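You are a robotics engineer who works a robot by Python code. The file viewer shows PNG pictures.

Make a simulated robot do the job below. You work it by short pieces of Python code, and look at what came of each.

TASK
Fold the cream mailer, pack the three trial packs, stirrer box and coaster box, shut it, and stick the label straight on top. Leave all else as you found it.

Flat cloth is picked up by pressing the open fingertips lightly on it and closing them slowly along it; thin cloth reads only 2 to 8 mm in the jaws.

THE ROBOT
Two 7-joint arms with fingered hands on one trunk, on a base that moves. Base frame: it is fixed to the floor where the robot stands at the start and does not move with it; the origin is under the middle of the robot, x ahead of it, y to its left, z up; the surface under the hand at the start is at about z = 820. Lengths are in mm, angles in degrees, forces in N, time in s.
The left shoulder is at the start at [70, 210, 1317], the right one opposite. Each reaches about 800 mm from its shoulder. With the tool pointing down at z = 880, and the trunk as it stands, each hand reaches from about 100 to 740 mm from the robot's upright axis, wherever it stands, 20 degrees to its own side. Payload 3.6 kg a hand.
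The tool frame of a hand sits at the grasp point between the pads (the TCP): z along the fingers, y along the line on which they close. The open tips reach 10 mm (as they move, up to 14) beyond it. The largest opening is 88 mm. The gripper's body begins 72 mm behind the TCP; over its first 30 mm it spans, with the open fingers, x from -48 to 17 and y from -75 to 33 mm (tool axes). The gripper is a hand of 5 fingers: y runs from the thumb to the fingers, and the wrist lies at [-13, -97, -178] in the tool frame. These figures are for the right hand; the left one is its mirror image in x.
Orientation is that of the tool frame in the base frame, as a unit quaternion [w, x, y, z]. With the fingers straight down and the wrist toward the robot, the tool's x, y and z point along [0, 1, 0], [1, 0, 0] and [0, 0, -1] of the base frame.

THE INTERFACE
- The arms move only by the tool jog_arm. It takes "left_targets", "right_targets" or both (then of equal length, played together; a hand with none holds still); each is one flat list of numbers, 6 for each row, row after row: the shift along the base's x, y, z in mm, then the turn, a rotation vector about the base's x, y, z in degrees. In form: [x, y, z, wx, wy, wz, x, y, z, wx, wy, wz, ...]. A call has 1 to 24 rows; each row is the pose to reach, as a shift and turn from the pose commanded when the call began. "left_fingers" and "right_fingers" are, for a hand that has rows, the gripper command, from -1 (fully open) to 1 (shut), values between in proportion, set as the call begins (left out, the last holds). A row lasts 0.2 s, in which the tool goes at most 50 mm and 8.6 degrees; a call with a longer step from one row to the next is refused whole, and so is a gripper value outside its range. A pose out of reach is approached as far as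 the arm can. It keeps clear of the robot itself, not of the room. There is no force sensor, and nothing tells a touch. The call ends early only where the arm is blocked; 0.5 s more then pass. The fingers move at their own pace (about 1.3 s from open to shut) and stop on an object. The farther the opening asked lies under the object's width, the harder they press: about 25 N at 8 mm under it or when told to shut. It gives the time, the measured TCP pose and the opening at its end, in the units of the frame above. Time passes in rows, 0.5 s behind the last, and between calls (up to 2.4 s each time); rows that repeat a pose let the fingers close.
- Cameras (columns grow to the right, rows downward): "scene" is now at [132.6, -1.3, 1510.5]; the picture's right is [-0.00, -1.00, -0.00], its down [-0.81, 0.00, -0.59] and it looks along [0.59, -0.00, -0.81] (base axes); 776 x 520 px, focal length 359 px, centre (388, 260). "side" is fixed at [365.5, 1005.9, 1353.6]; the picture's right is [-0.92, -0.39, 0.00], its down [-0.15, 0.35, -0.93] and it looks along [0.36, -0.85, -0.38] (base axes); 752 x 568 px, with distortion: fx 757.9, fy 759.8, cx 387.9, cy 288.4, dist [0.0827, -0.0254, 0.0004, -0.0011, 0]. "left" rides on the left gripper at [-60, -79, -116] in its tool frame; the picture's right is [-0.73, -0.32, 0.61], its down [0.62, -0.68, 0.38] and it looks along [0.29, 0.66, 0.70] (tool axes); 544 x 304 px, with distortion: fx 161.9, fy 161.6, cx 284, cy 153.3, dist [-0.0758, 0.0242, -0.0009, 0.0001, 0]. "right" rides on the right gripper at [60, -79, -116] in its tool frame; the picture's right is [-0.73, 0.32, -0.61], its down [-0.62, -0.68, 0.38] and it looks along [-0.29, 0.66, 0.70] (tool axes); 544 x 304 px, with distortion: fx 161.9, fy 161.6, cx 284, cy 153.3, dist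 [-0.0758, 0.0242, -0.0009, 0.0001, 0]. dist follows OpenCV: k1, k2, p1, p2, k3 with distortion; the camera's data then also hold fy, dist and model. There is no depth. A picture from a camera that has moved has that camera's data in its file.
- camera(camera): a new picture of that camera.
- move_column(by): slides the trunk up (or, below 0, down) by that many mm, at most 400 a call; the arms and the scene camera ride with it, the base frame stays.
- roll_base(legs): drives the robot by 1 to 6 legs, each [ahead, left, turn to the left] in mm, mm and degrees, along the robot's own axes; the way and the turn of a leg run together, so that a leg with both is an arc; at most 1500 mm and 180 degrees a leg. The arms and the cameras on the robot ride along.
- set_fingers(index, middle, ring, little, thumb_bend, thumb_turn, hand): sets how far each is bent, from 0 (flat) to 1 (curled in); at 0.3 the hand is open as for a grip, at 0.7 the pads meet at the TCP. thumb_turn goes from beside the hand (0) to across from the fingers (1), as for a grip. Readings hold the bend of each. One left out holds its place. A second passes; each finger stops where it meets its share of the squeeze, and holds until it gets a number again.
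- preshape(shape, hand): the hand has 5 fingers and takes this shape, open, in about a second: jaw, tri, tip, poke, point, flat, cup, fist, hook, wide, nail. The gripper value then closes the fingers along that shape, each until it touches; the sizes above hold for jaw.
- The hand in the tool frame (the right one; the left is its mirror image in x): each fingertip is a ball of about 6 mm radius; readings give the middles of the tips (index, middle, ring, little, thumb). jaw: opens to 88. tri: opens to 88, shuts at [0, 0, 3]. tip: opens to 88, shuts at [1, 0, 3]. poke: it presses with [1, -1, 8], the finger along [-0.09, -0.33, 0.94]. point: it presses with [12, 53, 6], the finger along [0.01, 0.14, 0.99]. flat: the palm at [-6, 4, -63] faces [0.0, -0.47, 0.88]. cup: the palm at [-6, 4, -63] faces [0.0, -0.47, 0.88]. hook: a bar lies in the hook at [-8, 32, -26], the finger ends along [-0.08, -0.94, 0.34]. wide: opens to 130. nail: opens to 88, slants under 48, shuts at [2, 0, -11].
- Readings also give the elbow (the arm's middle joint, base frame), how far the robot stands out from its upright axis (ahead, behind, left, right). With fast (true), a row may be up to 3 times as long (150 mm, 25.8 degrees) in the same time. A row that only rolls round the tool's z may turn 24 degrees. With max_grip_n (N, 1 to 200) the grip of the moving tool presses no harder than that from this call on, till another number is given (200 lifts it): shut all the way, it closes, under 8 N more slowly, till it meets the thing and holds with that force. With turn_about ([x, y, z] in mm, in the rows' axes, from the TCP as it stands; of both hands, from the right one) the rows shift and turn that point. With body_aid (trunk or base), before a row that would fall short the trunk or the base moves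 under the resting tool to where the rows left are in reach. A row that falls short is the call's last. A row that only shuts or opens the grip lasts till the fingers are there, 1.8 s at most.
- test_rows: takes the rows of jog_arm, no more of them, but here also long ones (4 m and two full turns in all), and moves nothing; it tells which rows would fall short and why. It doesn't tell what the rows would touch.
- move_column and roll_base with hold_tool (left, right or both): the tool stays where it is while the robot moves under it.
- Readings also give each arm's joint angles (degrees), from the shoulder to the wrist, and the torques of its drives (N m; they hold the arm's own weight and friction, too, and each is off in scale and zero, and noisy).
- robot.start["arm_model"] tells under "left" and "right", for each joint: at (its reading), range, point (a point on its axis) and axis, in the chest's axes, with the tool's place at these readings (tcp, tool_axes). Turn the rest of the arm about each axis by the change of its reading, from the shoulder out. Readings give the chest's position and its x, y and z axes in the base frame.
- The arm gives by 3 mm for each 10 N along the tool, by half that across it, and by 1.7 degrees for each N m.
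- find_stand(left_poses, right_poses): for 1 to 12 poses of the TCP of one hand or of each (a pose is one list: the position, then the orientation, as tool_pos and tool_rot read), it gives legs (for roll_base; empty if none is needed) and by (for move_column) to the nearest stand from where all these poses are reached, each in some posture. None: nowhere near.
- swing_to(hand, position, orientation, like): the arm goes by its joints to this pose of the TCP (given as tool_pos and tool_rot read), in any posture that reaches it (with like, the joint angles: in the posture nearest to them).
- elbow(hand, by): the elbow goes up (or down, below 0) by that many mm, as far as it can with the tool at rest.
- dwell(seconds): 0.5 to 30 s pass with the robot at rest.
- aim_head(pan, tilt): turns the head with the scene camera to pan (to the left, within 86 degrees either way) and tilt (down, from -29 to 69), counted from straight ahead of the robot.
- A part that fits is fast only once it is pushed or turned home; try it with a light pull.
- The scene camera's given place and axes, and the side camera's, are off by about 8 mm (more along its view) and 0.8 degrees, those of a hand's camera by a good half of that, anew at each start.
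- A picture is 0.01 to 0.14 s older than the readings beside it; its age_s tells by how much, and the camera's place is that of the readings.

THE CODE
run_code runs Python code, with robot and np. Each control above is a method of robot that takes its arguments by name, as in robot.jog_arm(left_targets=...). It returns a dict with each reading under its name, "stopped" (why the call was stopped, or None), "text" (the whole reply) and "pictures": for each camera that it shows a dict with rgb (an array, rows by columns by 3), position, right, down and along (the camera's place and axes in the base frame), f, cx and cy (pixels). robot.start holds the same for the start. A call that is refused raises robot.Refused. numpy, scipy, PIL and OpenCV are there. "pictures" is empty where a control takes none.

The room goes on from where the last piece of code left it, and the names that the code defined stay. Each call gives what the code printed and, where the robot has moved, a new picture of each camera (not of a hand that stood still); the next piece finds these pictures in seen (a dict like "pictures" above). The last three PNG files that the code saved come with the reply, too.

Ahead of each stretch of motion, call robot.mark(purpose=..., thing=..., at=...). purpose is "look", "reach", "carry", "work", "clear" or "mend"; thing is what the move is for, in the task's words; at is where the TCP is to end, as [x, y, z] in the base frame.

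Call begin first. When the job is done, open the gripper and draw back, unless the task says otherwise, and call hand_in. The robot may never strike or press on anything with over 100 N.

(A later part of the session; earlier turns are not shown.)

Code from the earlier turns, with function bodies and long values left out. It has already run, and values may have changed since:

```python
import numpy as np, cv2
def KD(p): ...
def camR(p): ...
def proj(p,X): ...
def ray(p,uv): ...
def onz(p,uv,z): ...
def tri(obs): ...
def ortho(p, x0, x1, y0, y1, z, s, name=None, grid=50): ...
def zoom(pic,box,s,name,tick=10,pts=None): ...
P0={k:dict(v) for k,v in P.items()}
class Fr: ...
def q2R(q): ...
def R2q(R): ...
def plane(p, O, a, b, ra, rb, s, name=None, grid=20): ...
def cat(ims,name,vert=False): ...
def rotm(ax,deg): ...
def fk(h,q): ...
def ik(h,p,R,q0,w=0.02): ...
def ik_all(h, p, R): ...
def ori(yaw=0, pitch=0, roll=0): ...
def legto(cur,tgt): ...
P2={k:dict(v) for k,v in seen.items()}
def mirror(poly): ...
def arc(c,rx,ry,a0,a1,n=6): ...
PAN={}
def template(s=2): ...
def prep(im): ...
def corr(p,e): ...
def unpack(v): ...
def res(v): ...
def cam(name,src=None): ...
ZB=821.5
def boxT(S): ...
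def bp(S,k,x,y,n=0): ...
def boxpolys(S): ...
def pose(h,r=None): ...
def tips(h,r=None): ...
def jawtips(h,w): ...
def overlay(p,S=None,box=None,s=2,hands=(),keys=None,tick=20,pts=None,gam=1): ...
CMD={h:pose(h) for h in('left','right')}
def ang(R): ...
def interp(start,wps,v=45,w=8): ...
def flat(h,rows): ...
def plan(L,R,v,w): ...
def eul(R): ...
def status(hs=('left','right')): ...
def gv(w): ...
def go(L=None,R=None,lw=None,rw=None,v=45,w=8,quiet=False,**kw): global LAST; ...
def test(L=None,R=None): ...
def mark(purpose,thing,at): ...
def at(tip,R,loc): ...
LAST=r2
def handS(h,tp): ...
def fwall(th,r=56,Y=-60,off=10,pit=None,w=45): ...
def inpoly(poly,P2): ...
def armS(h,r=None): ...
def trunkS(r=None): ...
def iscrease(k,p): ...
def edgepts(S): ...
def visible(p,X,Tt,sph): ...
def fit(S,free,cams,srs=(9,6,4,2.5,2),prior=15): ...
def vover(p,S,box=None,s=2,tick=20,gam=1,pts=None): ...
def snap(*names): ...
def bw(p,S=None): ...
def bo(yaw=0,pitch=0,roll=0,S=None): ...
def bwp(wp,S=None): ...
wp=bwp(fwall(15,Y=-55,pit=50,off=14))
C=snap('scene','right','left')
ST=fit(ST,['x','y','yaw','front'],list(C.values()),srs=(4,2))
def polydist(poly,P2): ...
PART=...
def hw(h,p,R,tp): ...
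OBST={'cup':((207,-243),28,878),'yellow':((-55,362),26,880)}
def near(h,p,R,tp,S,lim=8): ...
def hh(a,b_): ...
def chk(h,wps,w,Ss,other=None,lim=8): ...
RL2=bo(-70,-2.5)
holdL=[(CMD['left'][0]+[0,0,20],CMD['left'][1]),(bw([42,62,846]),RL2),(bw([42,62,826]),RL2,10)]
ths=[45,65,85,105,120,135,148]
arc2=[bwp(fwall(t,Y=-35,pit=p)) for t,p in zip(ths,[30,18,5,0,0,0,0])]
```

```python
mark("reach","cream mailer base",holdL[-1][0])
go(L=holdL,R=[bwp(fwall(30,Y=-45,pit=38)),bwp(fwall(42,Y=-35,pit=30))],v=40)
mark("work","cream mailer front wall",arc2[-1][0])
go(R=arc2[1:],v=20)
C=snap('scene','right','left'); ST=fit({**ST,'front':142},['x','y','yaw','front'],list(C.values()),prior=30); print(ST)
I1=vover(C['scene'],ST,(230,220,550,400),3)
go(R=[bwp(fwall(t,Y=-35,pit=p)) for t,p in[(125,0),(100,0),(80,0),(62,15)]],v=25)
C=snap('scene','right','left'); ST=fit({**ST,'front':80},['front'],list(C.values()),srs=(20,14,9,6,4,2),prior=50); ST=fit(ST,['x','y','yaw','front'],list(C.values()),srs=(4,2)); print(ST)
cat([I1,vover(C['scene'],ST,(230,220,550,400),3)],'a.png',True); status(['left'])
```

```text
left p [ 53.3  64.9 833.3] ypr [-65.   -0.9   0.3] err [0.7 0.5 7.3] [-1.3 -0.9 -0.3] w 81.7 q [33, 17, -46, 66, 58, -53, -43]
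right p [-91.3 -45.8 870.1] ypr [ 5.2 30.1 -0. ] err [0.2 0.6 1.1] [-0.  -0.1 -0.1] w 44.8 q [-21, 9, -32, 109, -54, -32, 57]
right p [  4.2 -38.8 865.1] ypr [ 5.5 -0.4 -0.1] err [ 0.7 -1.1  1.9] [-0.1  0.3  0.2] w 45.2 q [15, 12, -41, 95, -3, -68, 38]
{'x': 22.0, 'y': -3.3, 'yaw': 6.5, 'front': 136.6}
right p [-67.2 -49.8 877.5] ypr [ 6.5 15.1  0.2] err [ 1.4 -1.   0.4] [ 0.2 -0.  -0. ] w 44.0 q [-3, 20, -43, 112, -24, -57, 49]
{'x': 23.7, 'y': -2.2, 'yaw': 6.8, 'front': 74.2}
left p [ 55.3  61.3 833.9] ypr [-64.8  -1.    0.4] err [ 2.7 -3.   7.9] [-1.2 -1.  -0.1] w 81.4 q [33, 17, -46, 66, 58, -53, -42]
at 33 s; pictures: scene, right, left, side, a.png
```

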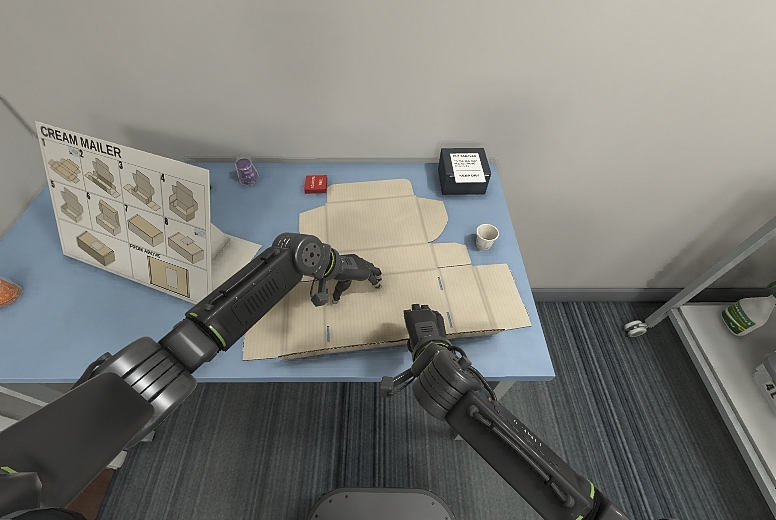

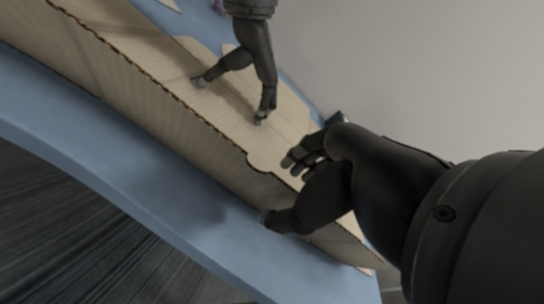

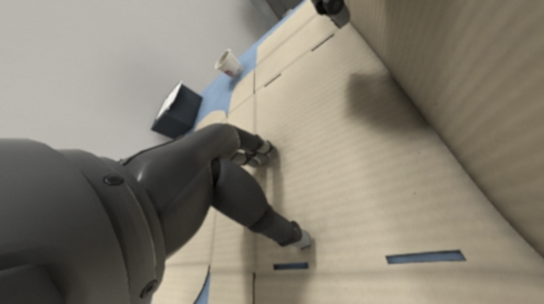

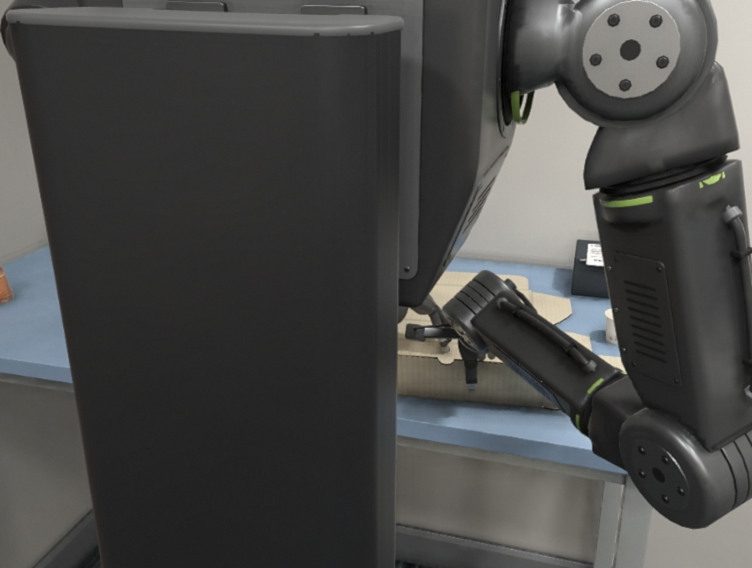

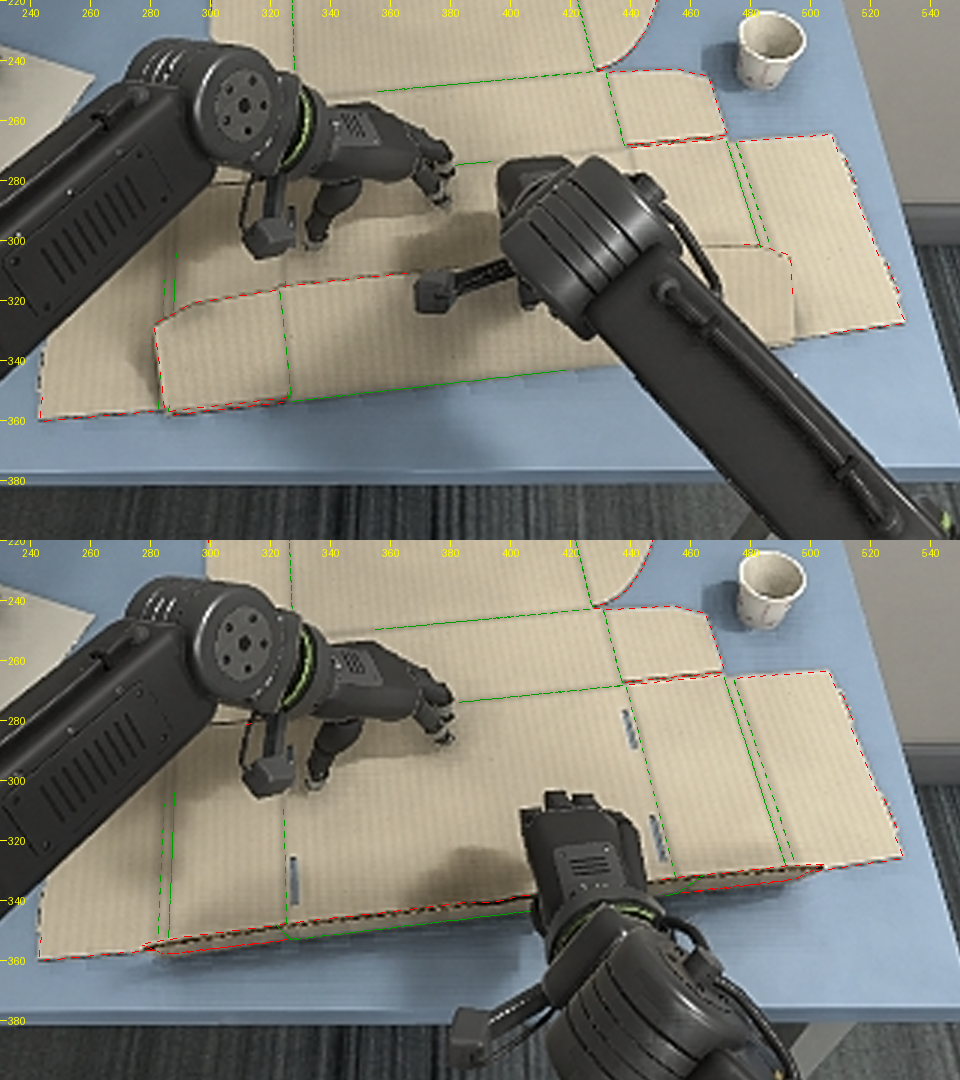

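```python
arc3=[bwp(fwall(t,Y=-40,pit=0)) for t in(85,110,130,148,164)]
mark("work","cream mailer front wall",arc3[-1][0])
go(R=arc3,v=25)
C=snap('scene','right','left'); ST=fit({**ST,'front':157},['x','y','yaw','front'],list(C.values()),prior=30); print(ST)
I1=vover(C['scene'],ST,(230,220,550,400),3)
astr=(bw([-87,-55,876]),bo())
go(R=[bwp(fwall(t,Y=-45,pit=0)) for t in(140,115,92)]+[astr],v=25)
C=snap('scene','right','left'); ST=fit({**ST,'front':88},['front'],list(C.values()),srs=(14,9,6,4,2),prior=50); ST=fit(ST,['x','y','yaw','front'],list(C.values()),srs=(4,2)); print(ST)
cat([I1,vover(C['scene'],ST,(230,220,550,400),3)],'a.png',True); status(['left'])
```

```text
right p [ 18.6 -41.6 858.9] ypr [ 6.8 -0.9  0.1] err [-2.4  1.2  8.9] [-0.   0.9 -0. ] w 52.3 q [18, 12, -41, 90, 0, -66, 36]
{'x': 23.9, 'y': -1.8, 'yaw': 7.0, 'front': 142.7}
right p [-56.4 -68.1 876.8] ypr [ 6.8 -0.   0. ] err [-0.7 -1.1  0.8] [ 0.   0.  -0.2] w 43.5 q [6, 20, -40, 110, -3, -71, 38]
{'x': 33.1, 'y': -0.5, 'yaw': 8.5, 'front': 80.1}
left p [ 52.8  63.9 834.5] ypr [-64.8  -1.2   0.4] err [ 0.2 -0.4  8.5] [-1.  -0.9 -0.1] w 81.3 q [33, 17, -46, 66, 58, -53, -42]
at 39 s; pictures: scene, right, side, a.png
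```

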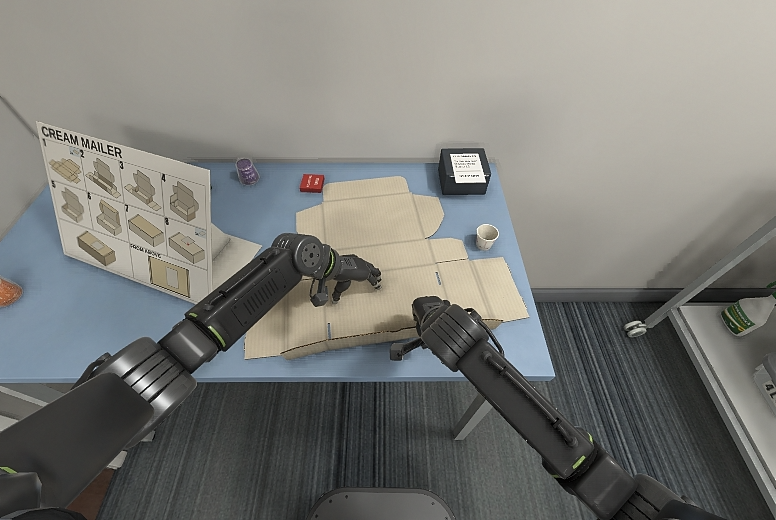

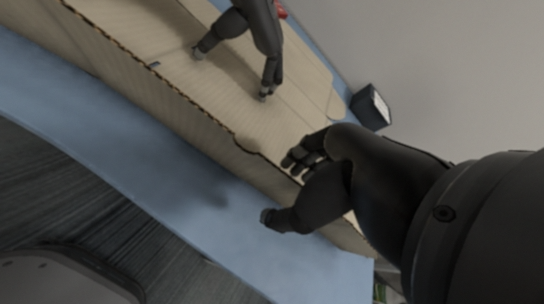

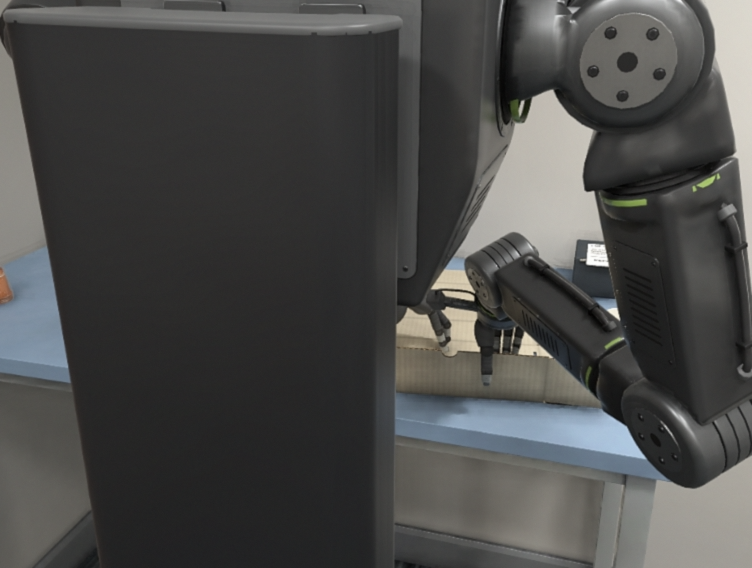

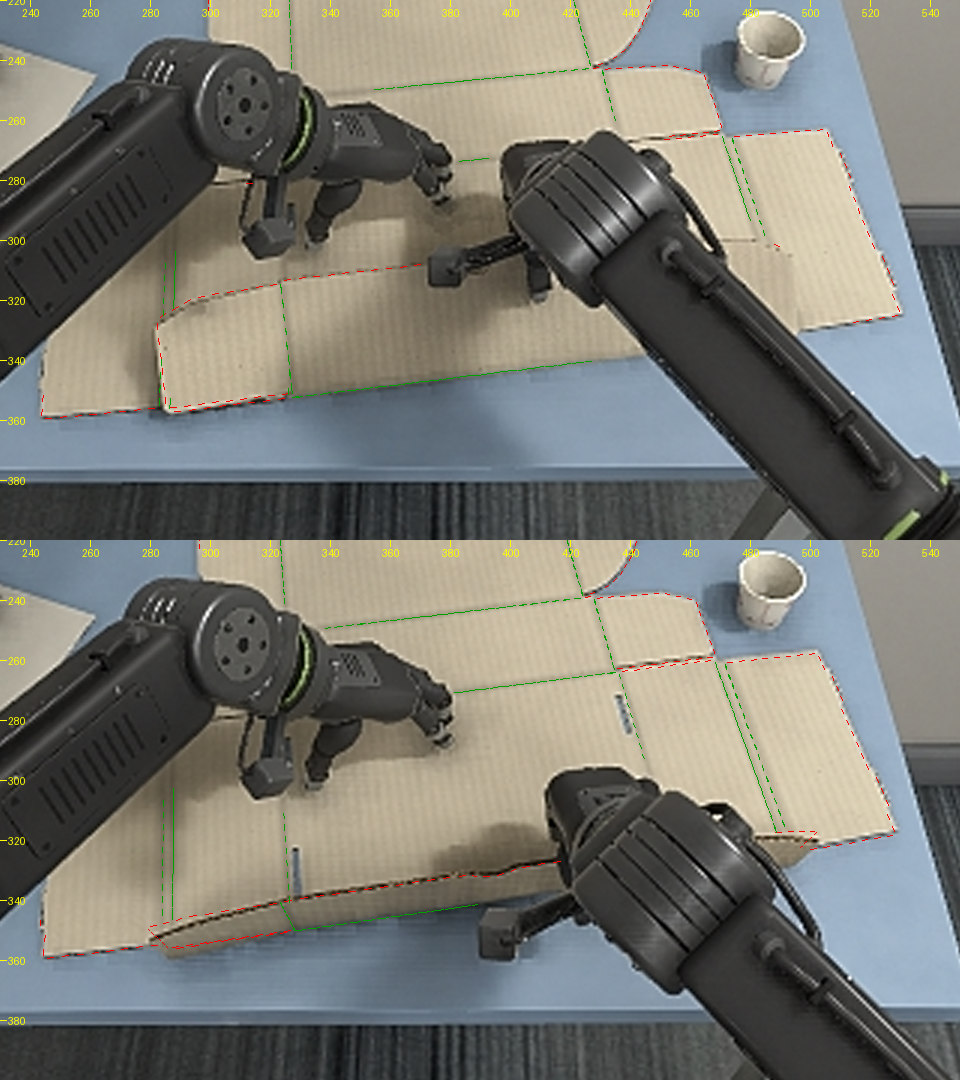

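```python
C={n:cam(n) for n in('scene','right','side')}
ST=fit(ST,['x','y','yaw','front','feL','feR'],list(C.values()),srs=(6,4,2,2)); print(ST)
s0=cam('scene',P0); s2=cam('scene',P2); sd=cam('side',P0); s3=C['scene']
for nm,o in {'card top near':[(s0,(436.5,11)),(s2,(208.5,169.5)),(sd,(281,161))],'card top far':[(s2,(35,121)),(sd,(121.5,130))],
 'card bot near':[(s0,(354,154.5)),(sd,(224,338))],'card bot far':[(s2,(63,254)),(sd,(71,279))],'plate back near':[(s0,(416,166)),(sd,(304,302))],
 'yellow top':[(s0,(327.7,143.5)),(sd,(199,330)),(s3,(193.5,332))],'cup top':[(s0,(461.3,327)),(sd,(621.5,314)),(s2,(487.3,231.5))],
 'purple top':[(s0,(493,129.5)),(sd,(309.5,230)),(s2,(243.5,161.5))],'orange top':[(s0,(357.3,66)),(s2,(-2,283))],
 'label c1':[(s0,(525.5,286)),(s2,(455,182.5)),(cam('right',P0),(238,140))],'label c2':[(s0,(539,319.3)),(s2,(485.5,182.5)),(cam('right',P0),(211.7,186.3))]}.items():
    X,e=tri(o); print(nm,X.round(0),e)
print(onz(s0,[(357.5,80),(465,122)],820))
def earfront(h,th,r=55,yaw=30,z=868,w=88,off=9,S=None):
    S=S or ST; sg=1 if h=='left' else -1; k='feL' if sg>0 else 'feR'
    Q={**S,k:th}; H=(z-ZB)/np.sin(np.radians(S['front']))
    tip=bp(Q,k,-87-H,sg*(130+r),-off); tip[2]=z
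    R=bo(-sg*yaw,5,S=S); return at(tip,R,jawtips(h,w)[0]),R
pin=(bp(ST,'front',-87-52,-62),bo(0,8))
print(pin[0],CMD['right'][0])
ths=[-25,0,25,50,75,100,120,138]
e1=[earfront('left',t) for t in ths]
CMDs=dict(CMD)
chk('left',e1,88,[{**ST,'feL':max(t,-6)} for t in ths],other=(*pin,jawtips('right',3)))
```

```text
{'x': 35.2, 'y': -0.8, 'yaw': 8.8, 'front': 79.5, 'feL': -4.3, 'feR': -6.9}
card top near [ 193.  333. 1117.] [array([-16.1,  44.4]), array([-12.9, -28.2]), array([ -3.5, -25.9])]
card top far [ 310.  705. 1082.] [array([-0.2, -0. ]), array([0.1, 0.1])]
card bot near [ 20. 366. 825.] [array([-0. ,  0.6]), array([-0.6, -0.9])]
card bot far [169. 758. 825.] [array([0.5, 0. ]), array([-0.5, -0.2])]
plate back near [199. 301. 822.] [array([-0. ,  0.3]), array([-0.2, -0.4])]
yellow top [-53. 366. 871.] [array([-0.3,  0.2]), array([-0.8,  0.1]), array([ 0.5, -0.7])]
cup top [ 201. -240.  866.] [array([ 0.1, -0.3]), array([0. , 0.2]), array([0.2, 0. ])]
purple top [443. 383. 874.] [array([ 0.3, -0.1]), array([ 0.4, -0.4]), array([-0.2,  0.7])]
orange top [ 57. 794. 881.] [array([-0.5,  1.1]), array([-1.4, -1.7])]
label c1 [ 341. -177.  893.] [array([-1. , -0.5]), array([ 0.2, -0.3]), array([0.4, 1.1])]
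label c2 [ 341. -253.  893.] [array([-0.9,  0.1]), array([-0. , -0.4]), array([0.5, 0.6])]
[[ 57.12 823.92 820.  ]
 [397.12 512.53 820.  ]]
[-50.66 -76.83 872.63] [-55.75 -66.99 876.  ]
0 [-162  177  866] ['feL:little+-3'] | hands palm/cam 171
1 [-141  189  866] ['feL:middle+-8'] | hands palm/cam 184
2 [-118  191  866] ['feL:middle--3'] | hands cam/cam 181
3 [-95 183 866] ['feL:index--1'] | hands cam/cam 167
4 [-78 166 866] ['feL:index--0'] | hands cam/cam 147
5 [-70 143 866] ['feL:index--0'] | hands cam/cam 123
6 [-70 124 866] ['feL:index--0'] | hands cam/cam 104
7 [-76 108 866] ['feL:index--0'] | hands cam/cam 89
at 39 s; pictures: none, as the robot has not moved
```

```python
mark("reach","cream mailer front wall",pin[0])
go(R=[pin,pin,pin,pin],rw=0,v=8,max_grip_n=12)
print(LAST['right_fingertips'])
e1=[earfront('left',t,yaw=15) for t in [-35,0,25,50,75,100,120,138]]
pre=[(np.array([45,75,900.]),bo(-58,0)),(np.array([0,110,930.]),bo(-42,3)),(np.array([-100,160,930.]),bo(-22,5)),(e1[0][0]+[0,0,50],e1[0][1]),e1[0]]
chk('left',pre,88,ST)
mark("reach","cream mailer left front ear",e1[0][0])
go(L=pre)
C=snap('scene','right','left'); ST=fit(ST,['x','y','yaw','front','feL','feR'],list(C.values()),srs=(6,4,2,2)); print(ST)
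cat([vover(C['scene'],ST,(230,200,550,400),3),vover(C['left'],ST,None,1.75,gam=.7)],'a.png',True); status()
```

```text
right p [-50.9 -77.9 872.9] ypr [ 9.   8.2 -0.3] err [-0.2 -1.1  0.3] [-0.3 -0.2  0.2] w 0.1 q [2, 23, -40, 111, -8, -60, 40]
[[4.9, 5.1, 4.7], [-8.8, 3.9, 4.5], [-22.2, 4.9, 0.6], [-36.8, 9.1, -9.5], [-0.1, -9.5, 2.7]]
0 [ 45  75 900] [] | hands index/index 126
1 [  0 110 930] [] | hands cam/cam 131
2 [-100  160  930] [] | hands cam/cam 142
3 [-172  157  916] [] | hands palm/cam 150
4 [-172  157  866] [] | hands cam/cam 149
left p [-172.4  158.3  866. ] ypr [-6.1  5.   0.1] err [-0.2  1.3  0.4] [ 0.1 -0.1  0.1] w 81.8 q [-28, 29, -28, 128, -17, -56, 42]
{'x': 37.0, 'y': -1.3, 'yaw': 8.1, 'front': 75.3, 'feL': -6.8, 'feR': -6.7}
left p [-172.4  158.3  866. ] ypr [-6.1  5.   0.1] err [-0.2  1.3  0.4] [ 0.1 -0.1  0.1] w 81.8 q [-28, 29, -28, 128, -17, -56, 42]
right p [-49.7 -76.4 871.3] ypr [ 9.1  8.1 -0.3] err [ 1.   0.5 -1.3] [-0.3 -0.1  0.3] w 0.1 q [2, 24, -40, 111, -8, -60, 40]
at 44 s; pictures: scene, right, left, side, a.png
```

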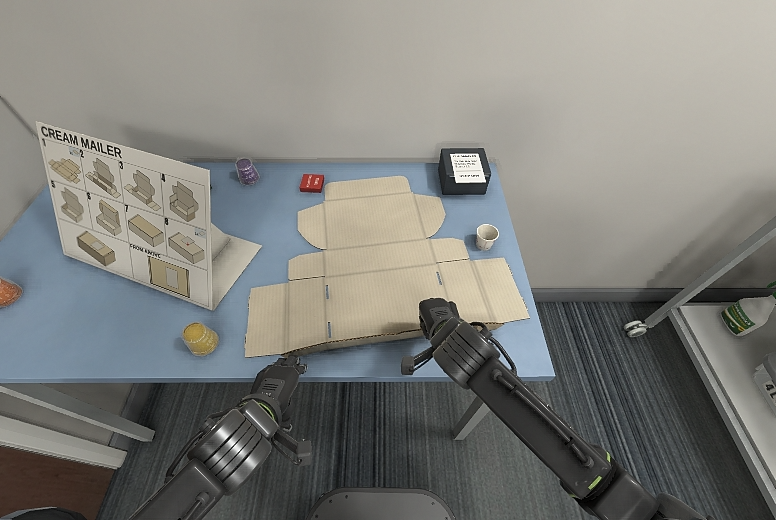

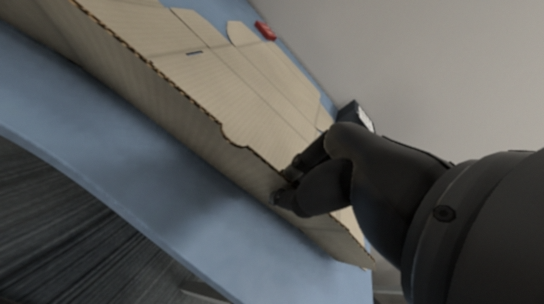

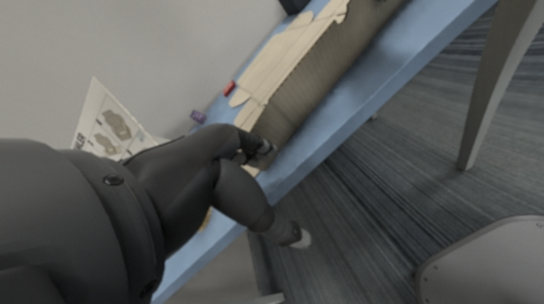

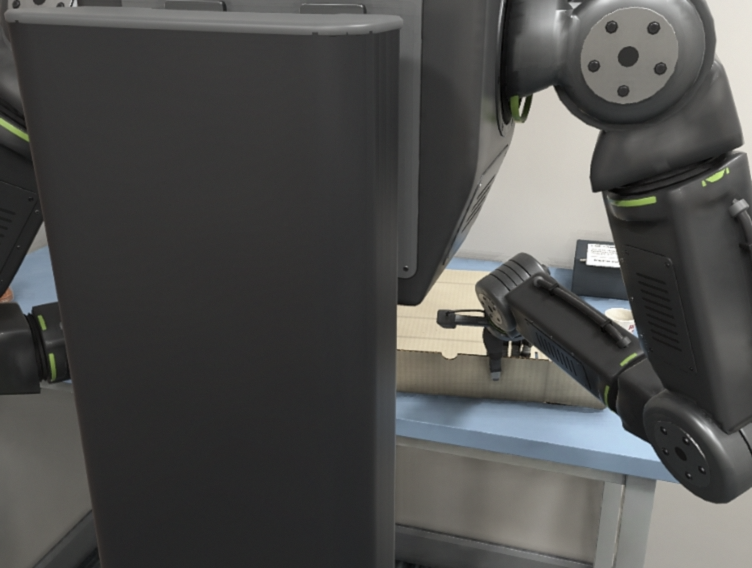

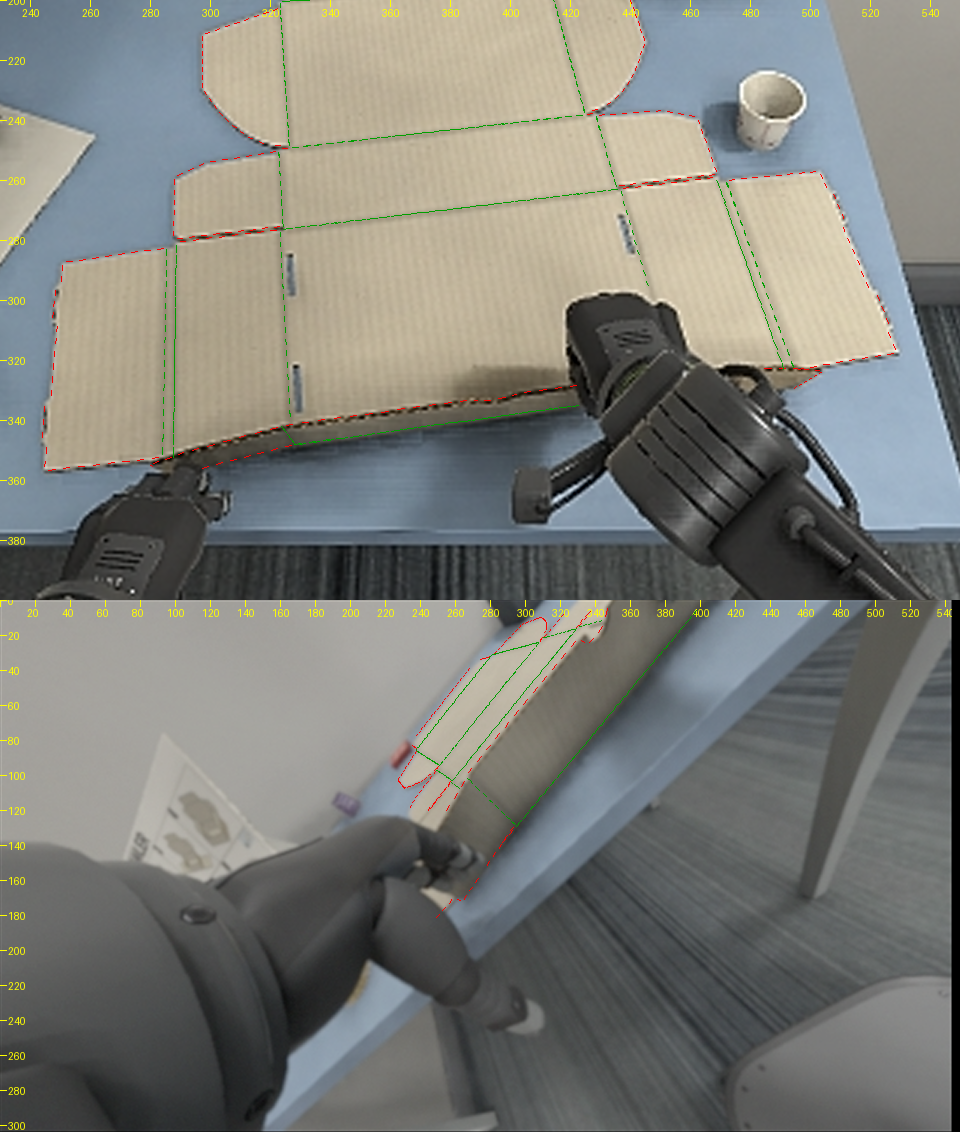

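```python
print(LAST['left_fingertips'],LAST['left_bend'])
def earfront(h,th,r=55,yaw=15,z=868,w=88,off=9,S=None,H=45):
    S=S or ST; sg=1 if h=='left' else -1; k='feL' if sg>0 else 'feR'
    tip=bp({**S,k:th},k,-87-H,sg*(130+r),-off); tip[2]=min(tip[2],z+4)
    R=bo(-sg*yaw,5,S=S); return at(tip,R,jawtips(h,w)[0]),R
ths=[-10,15,40,65,90,110,125,136]
e1=[earfront('left',t) for t in ths]
chk('left',e1,88,[{**ST,'feL':max(t,-6)} for t in ths])
mark("work","cream mailer left front ear",e1[-1][0])
go(L=e1,v=25)
C=snap('scene','right','left'); S2=fit({**ST,'feL':133},['x','y','yaw','front','feL'],list(C.values()),srs=(9,6,4,2,2)); print(S2)
cat([vover(C['scene'],S2,(230,200,550,400),3),vover(C['right'],S2,None,1.75,gam=.7)],'a.png',True); status()
```

```text
[[-5.2, 49.1, 1.7], [9.9, 50.7, 2.5], [22.7, 49.7, 0.4], [36.0, 48.0, -17.1], [-0.2, -50.7, 0.5]] [0.3, 0.3, 0.3, 0.3, 0.36, 0.97]
0 [-153  174  858] ['feL:ring--8'] | hands cam/cam 153
1 [-130  180  864] ['feL:middle--4'] | hands cam/cam 148
2 [-107  176  870] ['feL:index--3'] | hands cam/cam 135
3 [-88 162 870] ['feL:index--2'] | hands cam/cam 117
4 [-76 141 870] ['feL:index--1'] | hands cam/cam 94
5 [-74 122 870] ['feL:index--1'] | hands cam/cam 75
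6 [-76 107 870] ['feL:index-0'] | hands cam/cam 61
7 [-80  98 870] ['feL:index-1'] | hands cam/cam 53
left p [-79.   97.2 871.8] ypr [-6.7  4.8 -0.1] err [ 1.3 -0.4  2.2] [-0.1  0.2  0.2] w 79.3 q [-6, 19, -34, 116, -12, -65, 37]
{'x': 48.3, 'y': -17.5, 'yaw': -0.4, 'front': 74.9, 'feL': 119.1, 'feR': -6.7}
left p [-79.   97.2 871.8] ypr [-6.7  4.8 -0.1] err [ 1.3 -0.4  2.2] [-0.1  0.2  0.2] w 79.3 q [-6, 19, -34, 116, -12, -65, 37]
right p [-49.7 -76.9 871. ] ypr [ 9.   8.1 -0.3] err [ 0.9 -0.  -1.6] [-0.3 -0.1  0.2] w 0.1 q [2, 24, -40, 111, -8, -60, 40]
at 47 s; pictures: scene, left, side, a.png
```

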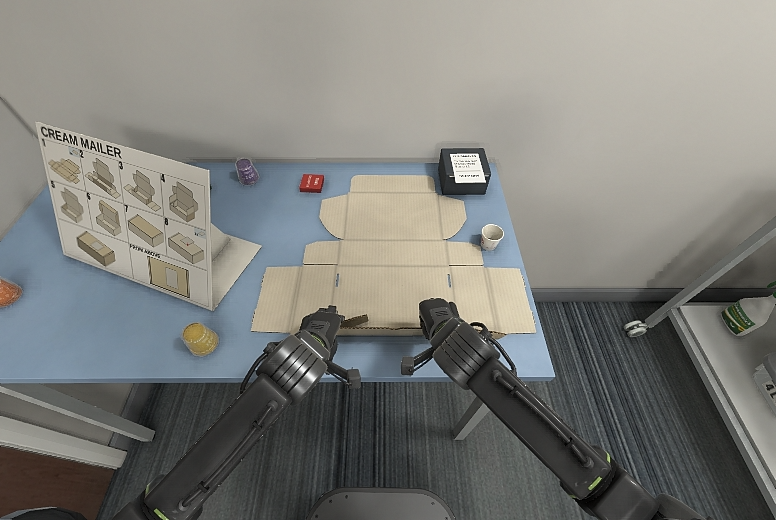

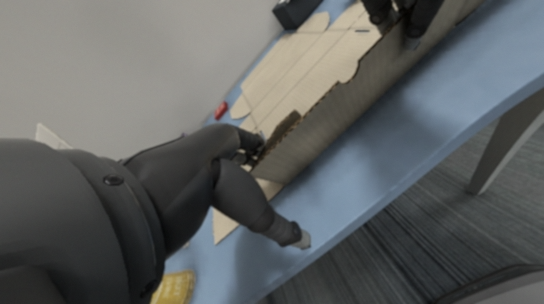

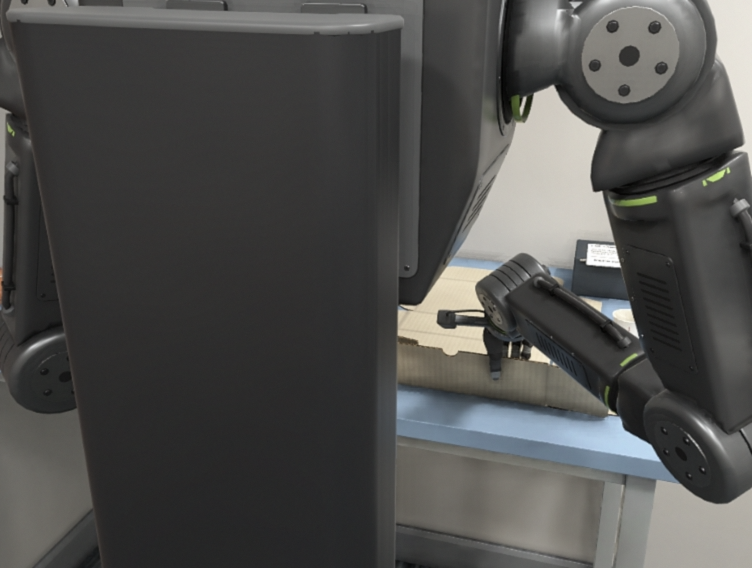

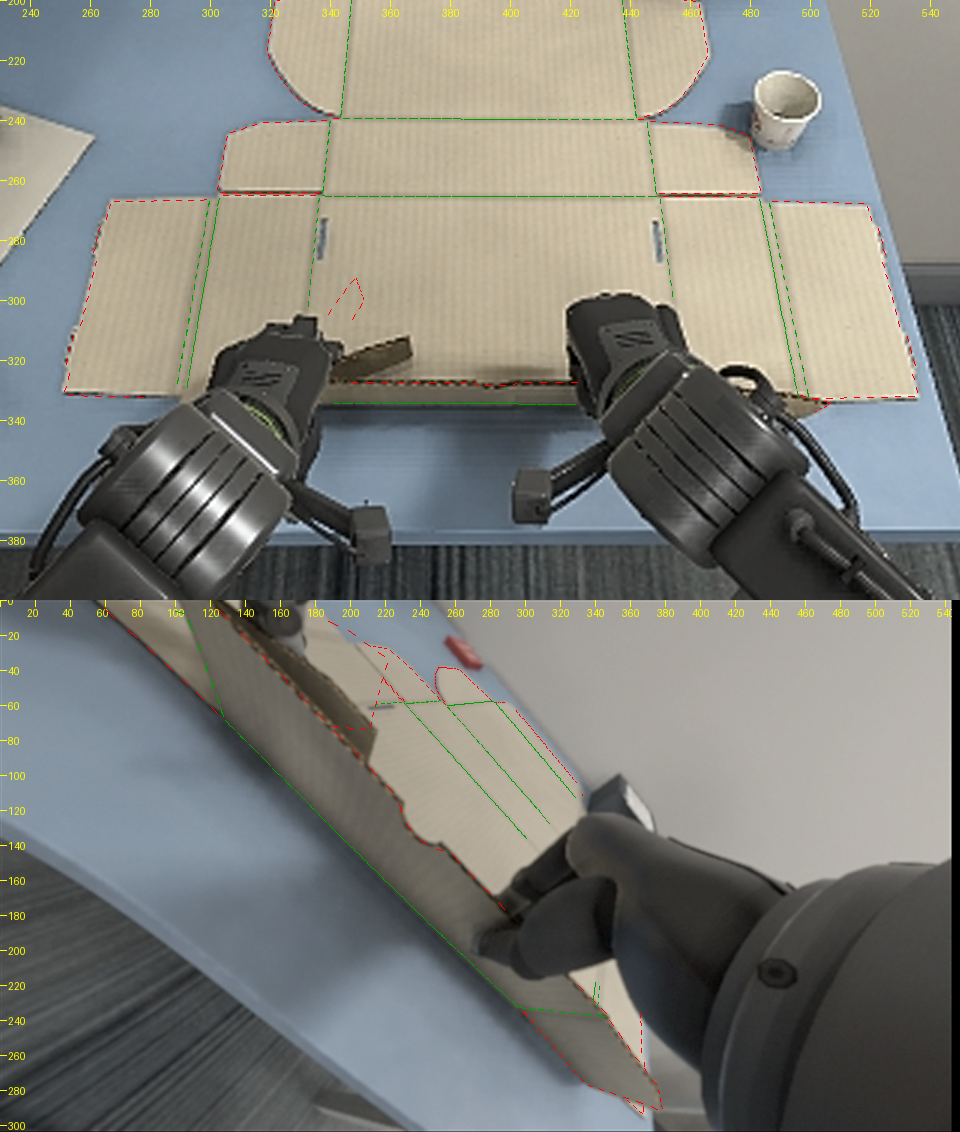

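```python
ST=fit({**S2,'feL':160},['x','y','yaw','front','feL'],list(C.values()),srs=(6,4,2,2)); print(ST)
X,e=tri([(C['scene'],(492,232)),(cam('side'),(626,315.5))]); print('cup',X,e)
e2=[earfront('left',t,r=50) for t in(135,110,85,62)]
chk('left',e2,88,[{**ST,'feL':max(t,85)} for t in(135,110,85,62)])
mark("clear","cream mailer left front ear",e2[-1][0])
go(L=e2,v=25)
C=snap('scene','right','left'); ST=fit({**ST,'feL':88},['x','y','yaw','front','feL'],list(C.values()),srs=(9,6,4,2,2)); print(ST)
cat([vover(C['scene'],ST,(230,140,550,400),3),vover(C['left'],ST,None,1.75,gam=.7)],'a.png',True); status()
```

```text
{'x': 49.2, 'y': -17.0, 'yaw': -0.8, 'front': 74.6, 'feL': 159.6, 'feR': -6.7}
cup [ 197.76 -248.27  866.47] [array([-0.7,  0.3]), array([ 1. , -0.4])]
0 [-55 103 870] ['feL:index-1'] | hands cam/cam 71
1 [-47 123 870] ['feL:index--0'] | hands cam/cam 92
2 [-47 145 870] ['feL:index--1'] | hands cam/cam 113
3 [-56 164 870] [] | hands cam/cam 132
left p [-55.8 163.3 870.9] ypr [-15.9   4.8  -0.1] err [-0.1 -0.3  1.3] [-0.   0.2 -0.1] w 79.4 q [-3, 33, -31, 115, 8, -55, 29]
{'x': 48.9, 'y': -16.1, 'yaw': -0.6, 'front': 76.0, 'feL': 83.3, 'feR': -6.7}
left p [-55.8 163.3 870.9] ypr [-15.9   4.8  -0.1] err [-0.1 -0.3  1.3] [-0.   0.2 -0.1] w 79.4 q [-3, 33, -31, 115, 8, -55, 29]
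right p [-49.6 -76.1 871.2] ypr [ 9.   8.1 -0.3] err [ 1.   0.8 -1.4] [-0.3 -0.1  0.2] w 0.1 q [2, 24, -40, 111, -8, -60, 40]
at 49 s; pictures: scene, left, side, a.png
```

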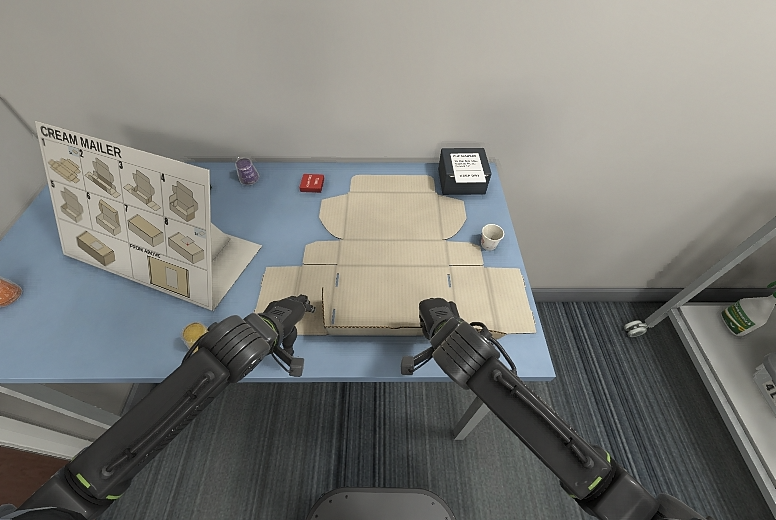

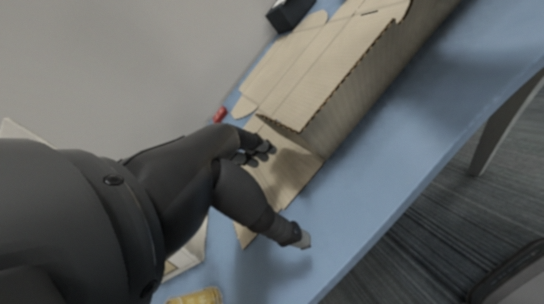

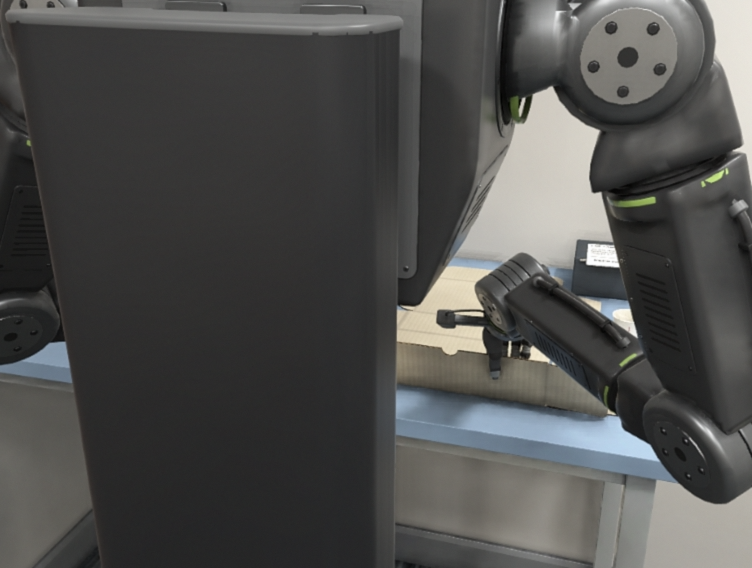

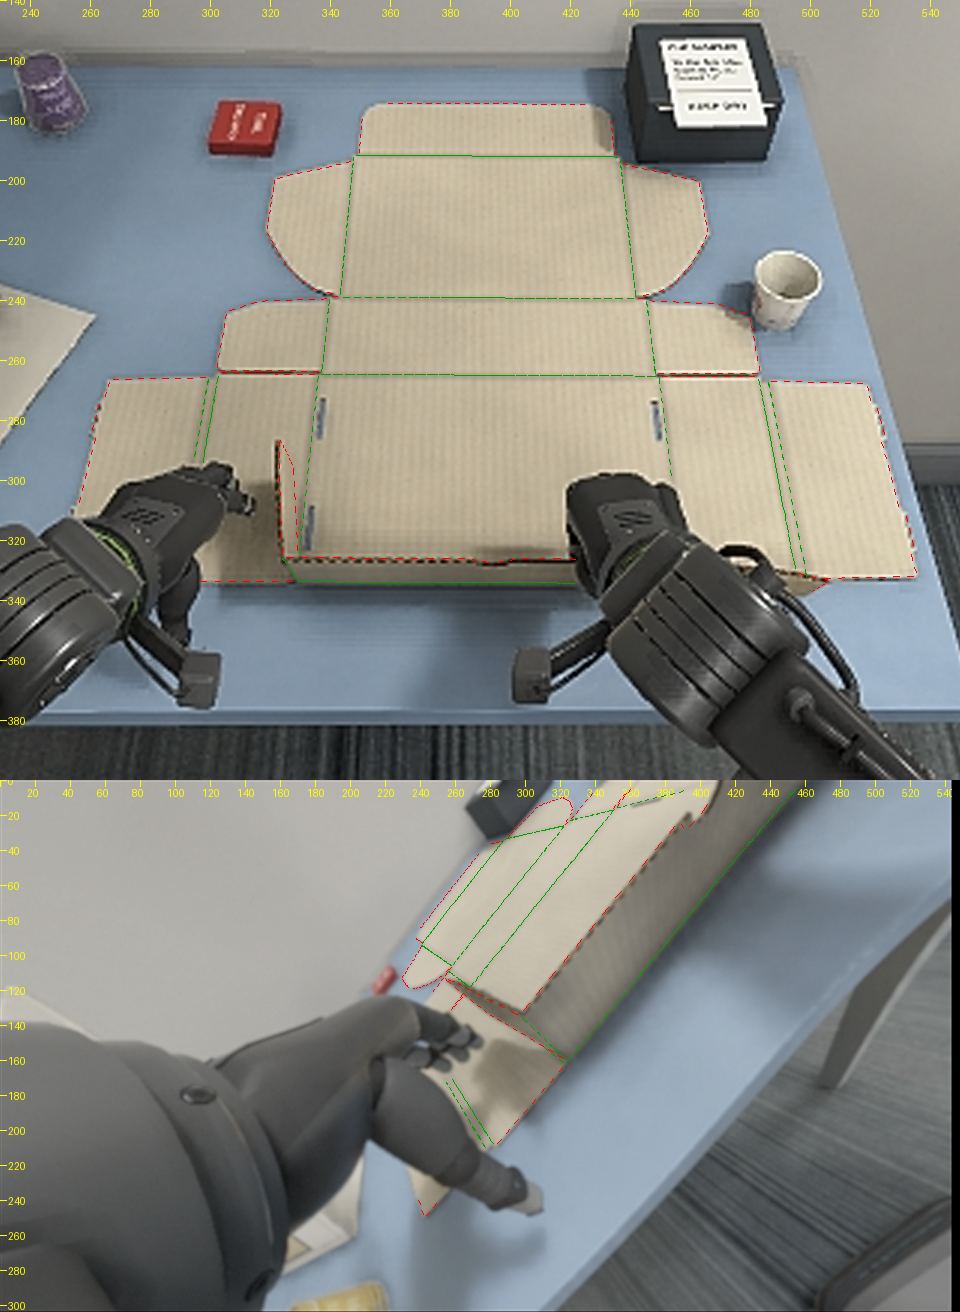

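```python
OBST={'cup':((198,-248),26,868),'yellow':((-53,366),25,873)}
ST['front']=79
RLh=bo(-30,-2); hp=bw([-30,38,826.5])
holdL=[(CMD['left'][0]+[5,0,62],CMD['left'][1]),(bw([-45,90,936]),bo(-24,2)),(hp+[0,0,85],RLh),(hp+[0,0,18],RLh),(hp,RLh,9)]
e0=earfront('right',-38)
pr=CMD['right']
preR=[(pr[0]+[0,0,3],pr[1]),(pr[0]+[0,0,8],pr[1]),(pr[0]+[0,-5,55],pr[1]),(np.array([-115,-150,930.]),bo(13,6)),(e0[0]+[0,0,55],e0[1]),e0]
chk('left',holdL,88,ST,other=(*preR[3],jawtips('right',88))); chk('right',preR,88,ST,other=(*holdL[2],jawtips('left',88)))
rows,n=plan(holdL,preR,45,8)
print([hh(hw('left',*a,jawtips('left',88)),hw('right',*b_,jawtips('right',88))) for a,b_ in zip(rows['left'],rows['right'])])
```

```text
0 [-51 164 932] [] | hands cam/cam 219
1 [  5  74 936] [] | hands cam/palm 172
2 [ 19  22 912] [] | hands cam/palm 126
3 [ 19  22 844] [] | hands cam/index 120
4 [ 19  22 826] ['base:middle+-7', 'front:thumb+6', 'table:middle -4'] | hands cam/index 121
0 [-51 -77 876] [] | hands cam/cam 72
1 [-51 -77 881] [] | hands cam/cam 69
2 [-51 -82 928] [] | hands cam/cam 61
3 [-115 -150  930] [] | hands palm/cam 126
4 [-136 -200  910] [] | hands palm/cam 181
5 [-136 -200  855] [] | hands palm/cam 201
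['cam/cam 134', 'cam/cam 141', 'cam/cam 115', 'cam/cam 94', 'cam/cam 111', 'cam/palm 126', 'cam/palm 126', 'cam/index 147', 'cam/index 169', 'cam/index 170', 'cam/index 174']
at 49 s; pictures: none, as the robot has not moved
```

```python
mark("reach","cream mailer right front ear",e0[0])
go(L=holdL,R=preR,lw=88,rw=88)
C=snap('scene','right','left'); ST=fit(ST,['x','y','yaw','front','feL','feR'],list(C.values()),srs=(6,4,2,2)); print(ST)
ths=[-12,15,40,65,90,110,128]
e1=[earfront('right',t,S={**ST,'front':f}) for t,f in zip(ths,[80,86,88,86,82,78,76])]
chk('right',e1,88,[{**ST,'feR':max(t,-6),'front':f} for t,f in zip(ths,[80,86,88,86,82,78,76])])
print(tips('left').round(1))
```

```text
left p [ 19.6  20.2 832.7] ypr [-30.4  -0.7   0.1] err [ 0.3 -2.   6.2] [-0.6 -1.1  0.2] w 78.2 q [21, 12, -45, 82, 15, -54, 14]
right p [-136.4 -199.   852.4] ypr [14.3  5.2  0.2] err [-0.6  0.8 -3.1] [ 0.2 -0.1 -0.1] w 86.8 q [-17, 48, -29, 121, 3, -43, 40]
{'x': 50.6, 'y': -19.0, 'yaw': 0.2, 'front': 75.3, 'feL': 275.9, 'feR': -6.2}
0 [-110 -219  860] ['feR:ring--5'] | hands palm/cam 190
1 [ -80 -223  864] ['feR:middle--1'] | hands palm/cam 192
2 [ -56 -215  865] ['feR:index-0'] | hands cam/cam 179
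3 [ -40 -198  867] ['feR:index--0'] | hands cam/cam 158
4 [ -35 -176  870] ['feR:index--1'] | hands cam/cam 136
5 [ -39 -157  870] ['feR:index--0'] | hands cam/cam 120
6 [ -46 -140  870] ['feR:index-1'] | hands index/palm 110
[[ 60.7  -9.  829.7]
 [ 67.    2.6 830.3]
 [ 74.   14.6 831.7]
 [ 79.4  26.8 849.2]
 [-24.2  45.7 832.8]]
at 52 s; pictures: scene, right, left, side
```

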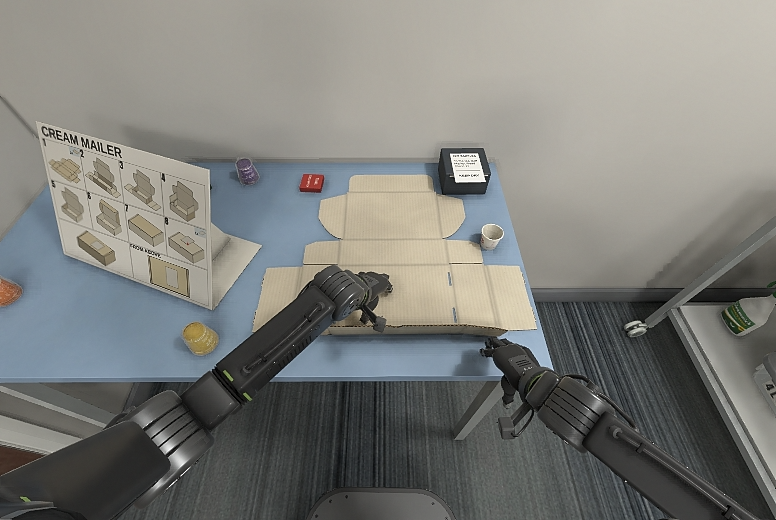

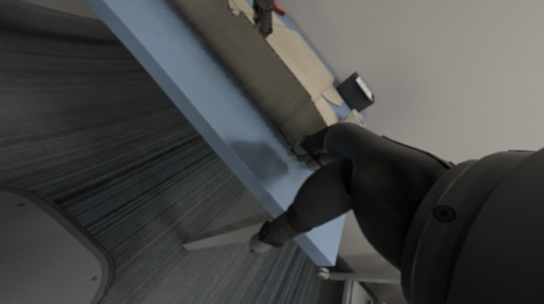

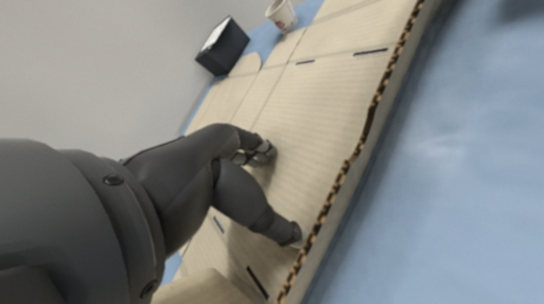

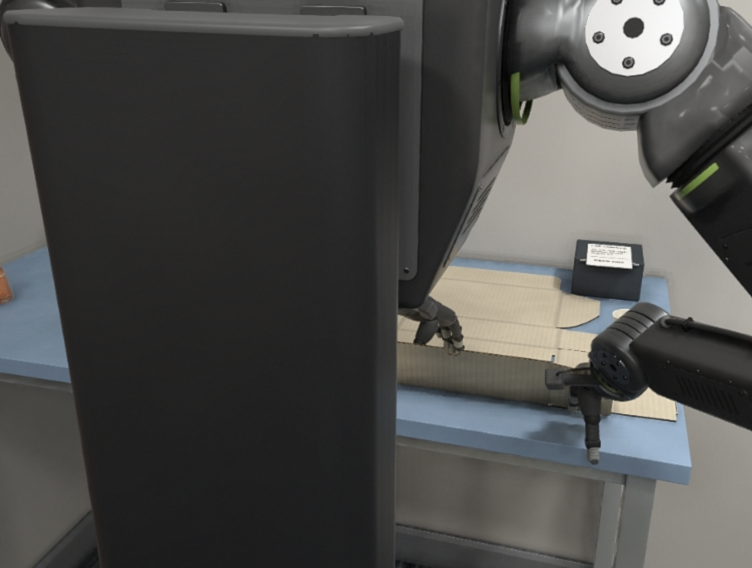

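```python
ST['feL']=83
_fit=fit
def fit(S,free,cams,srs=(9,6,4,2.5,2),prior=15,mx=40):
    Q=_fit(S,free,cams,srs,prior)
    for k in free:
        if abs(Q[k]-S.get(k,0))>mx: print('unsure',k,Q[k]); Q[k]=S.get(k,0)
    return Q
mark("work","cream mailer right front ear",bw([-90,-92,868]))
go(L=[(CMD['left'][0],bo(-30,-3.5))],R=e1,v=25)
C=snap('scene','right','left'); S2=fit({**ST,'feR':120,'front':72},['x','y','yaw','front','feR'],list(C.values()),srs=(9,6,4,2,2)); print(S2)
sq=(bw([-87,-97,868],S2),bo(12,8,S=S2))
go(R=[sq,sq,sq],rw=22,v=10)
C=snap('scene','right','left'); S2=fit({**S2,'feR':157},['x','y','yaw','front','feR'],list(C.values()),srs=(9,6,4,2,2)); print(S2)
cat([vover(C['scene'],S2,(230,200,550,400),3),vover(C['left'],S2,None,1.75,gam=.7)],'a.png',True); status()
```

```text
left p [ 19.   19.3 832.9] ypr [-29.9  -1.7   0.2] err [-0.3 -2.9  6.4] [-0.7 -1.7 -0.1] w 79.5 q [22, 12, -45, 82, 14, -56, 15]
right p [ -46.8 -141.   870.5] ypr [15.3  5.1  0. ] err [-0.3 -0.6  0.9] [ 0.1 -0.1  0.1] w 85.4 q [4, 36, -38, 111, 9, -53, 33]
{'x': 50.3, 'y': -18.9, 'yaw': 0.2, 'front': 72.1, 'feL': 83, 'feR': 129.2}
right p [ -36.2 -114.7  867.5] ypr [12.4  7.7  0.1] err [ 0.2  1.5 -0.5] [0.  0.3 0.2] w 19.9 q [4, 30, -38, 109, 1, -54, 36]
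{'x': 50.6, 'y': -18.6, 'yaw': 0.2, 'front': 72.0, 'feL': 83, 'feR': 150.2}
left p [ 18.7  19.1 833.4] ypr [-30.   -1.8   0.2] err [-0.6 -3.1  6.9] [-0.7 -1.6 -0.2] w 79.6 q [22, 12, -45, 82, 14, -56, 15]
right p [ -36.2 -114.7  867.5] ypr [12.4  7.7  0.1] err [ 0.2  1.5 -0.5] [0.  0.3 0.2] w 19.9 q [4, 30, -38, 109, 1, -54, 36]
at 59 s; pictures: scene, right, side, a.png
```

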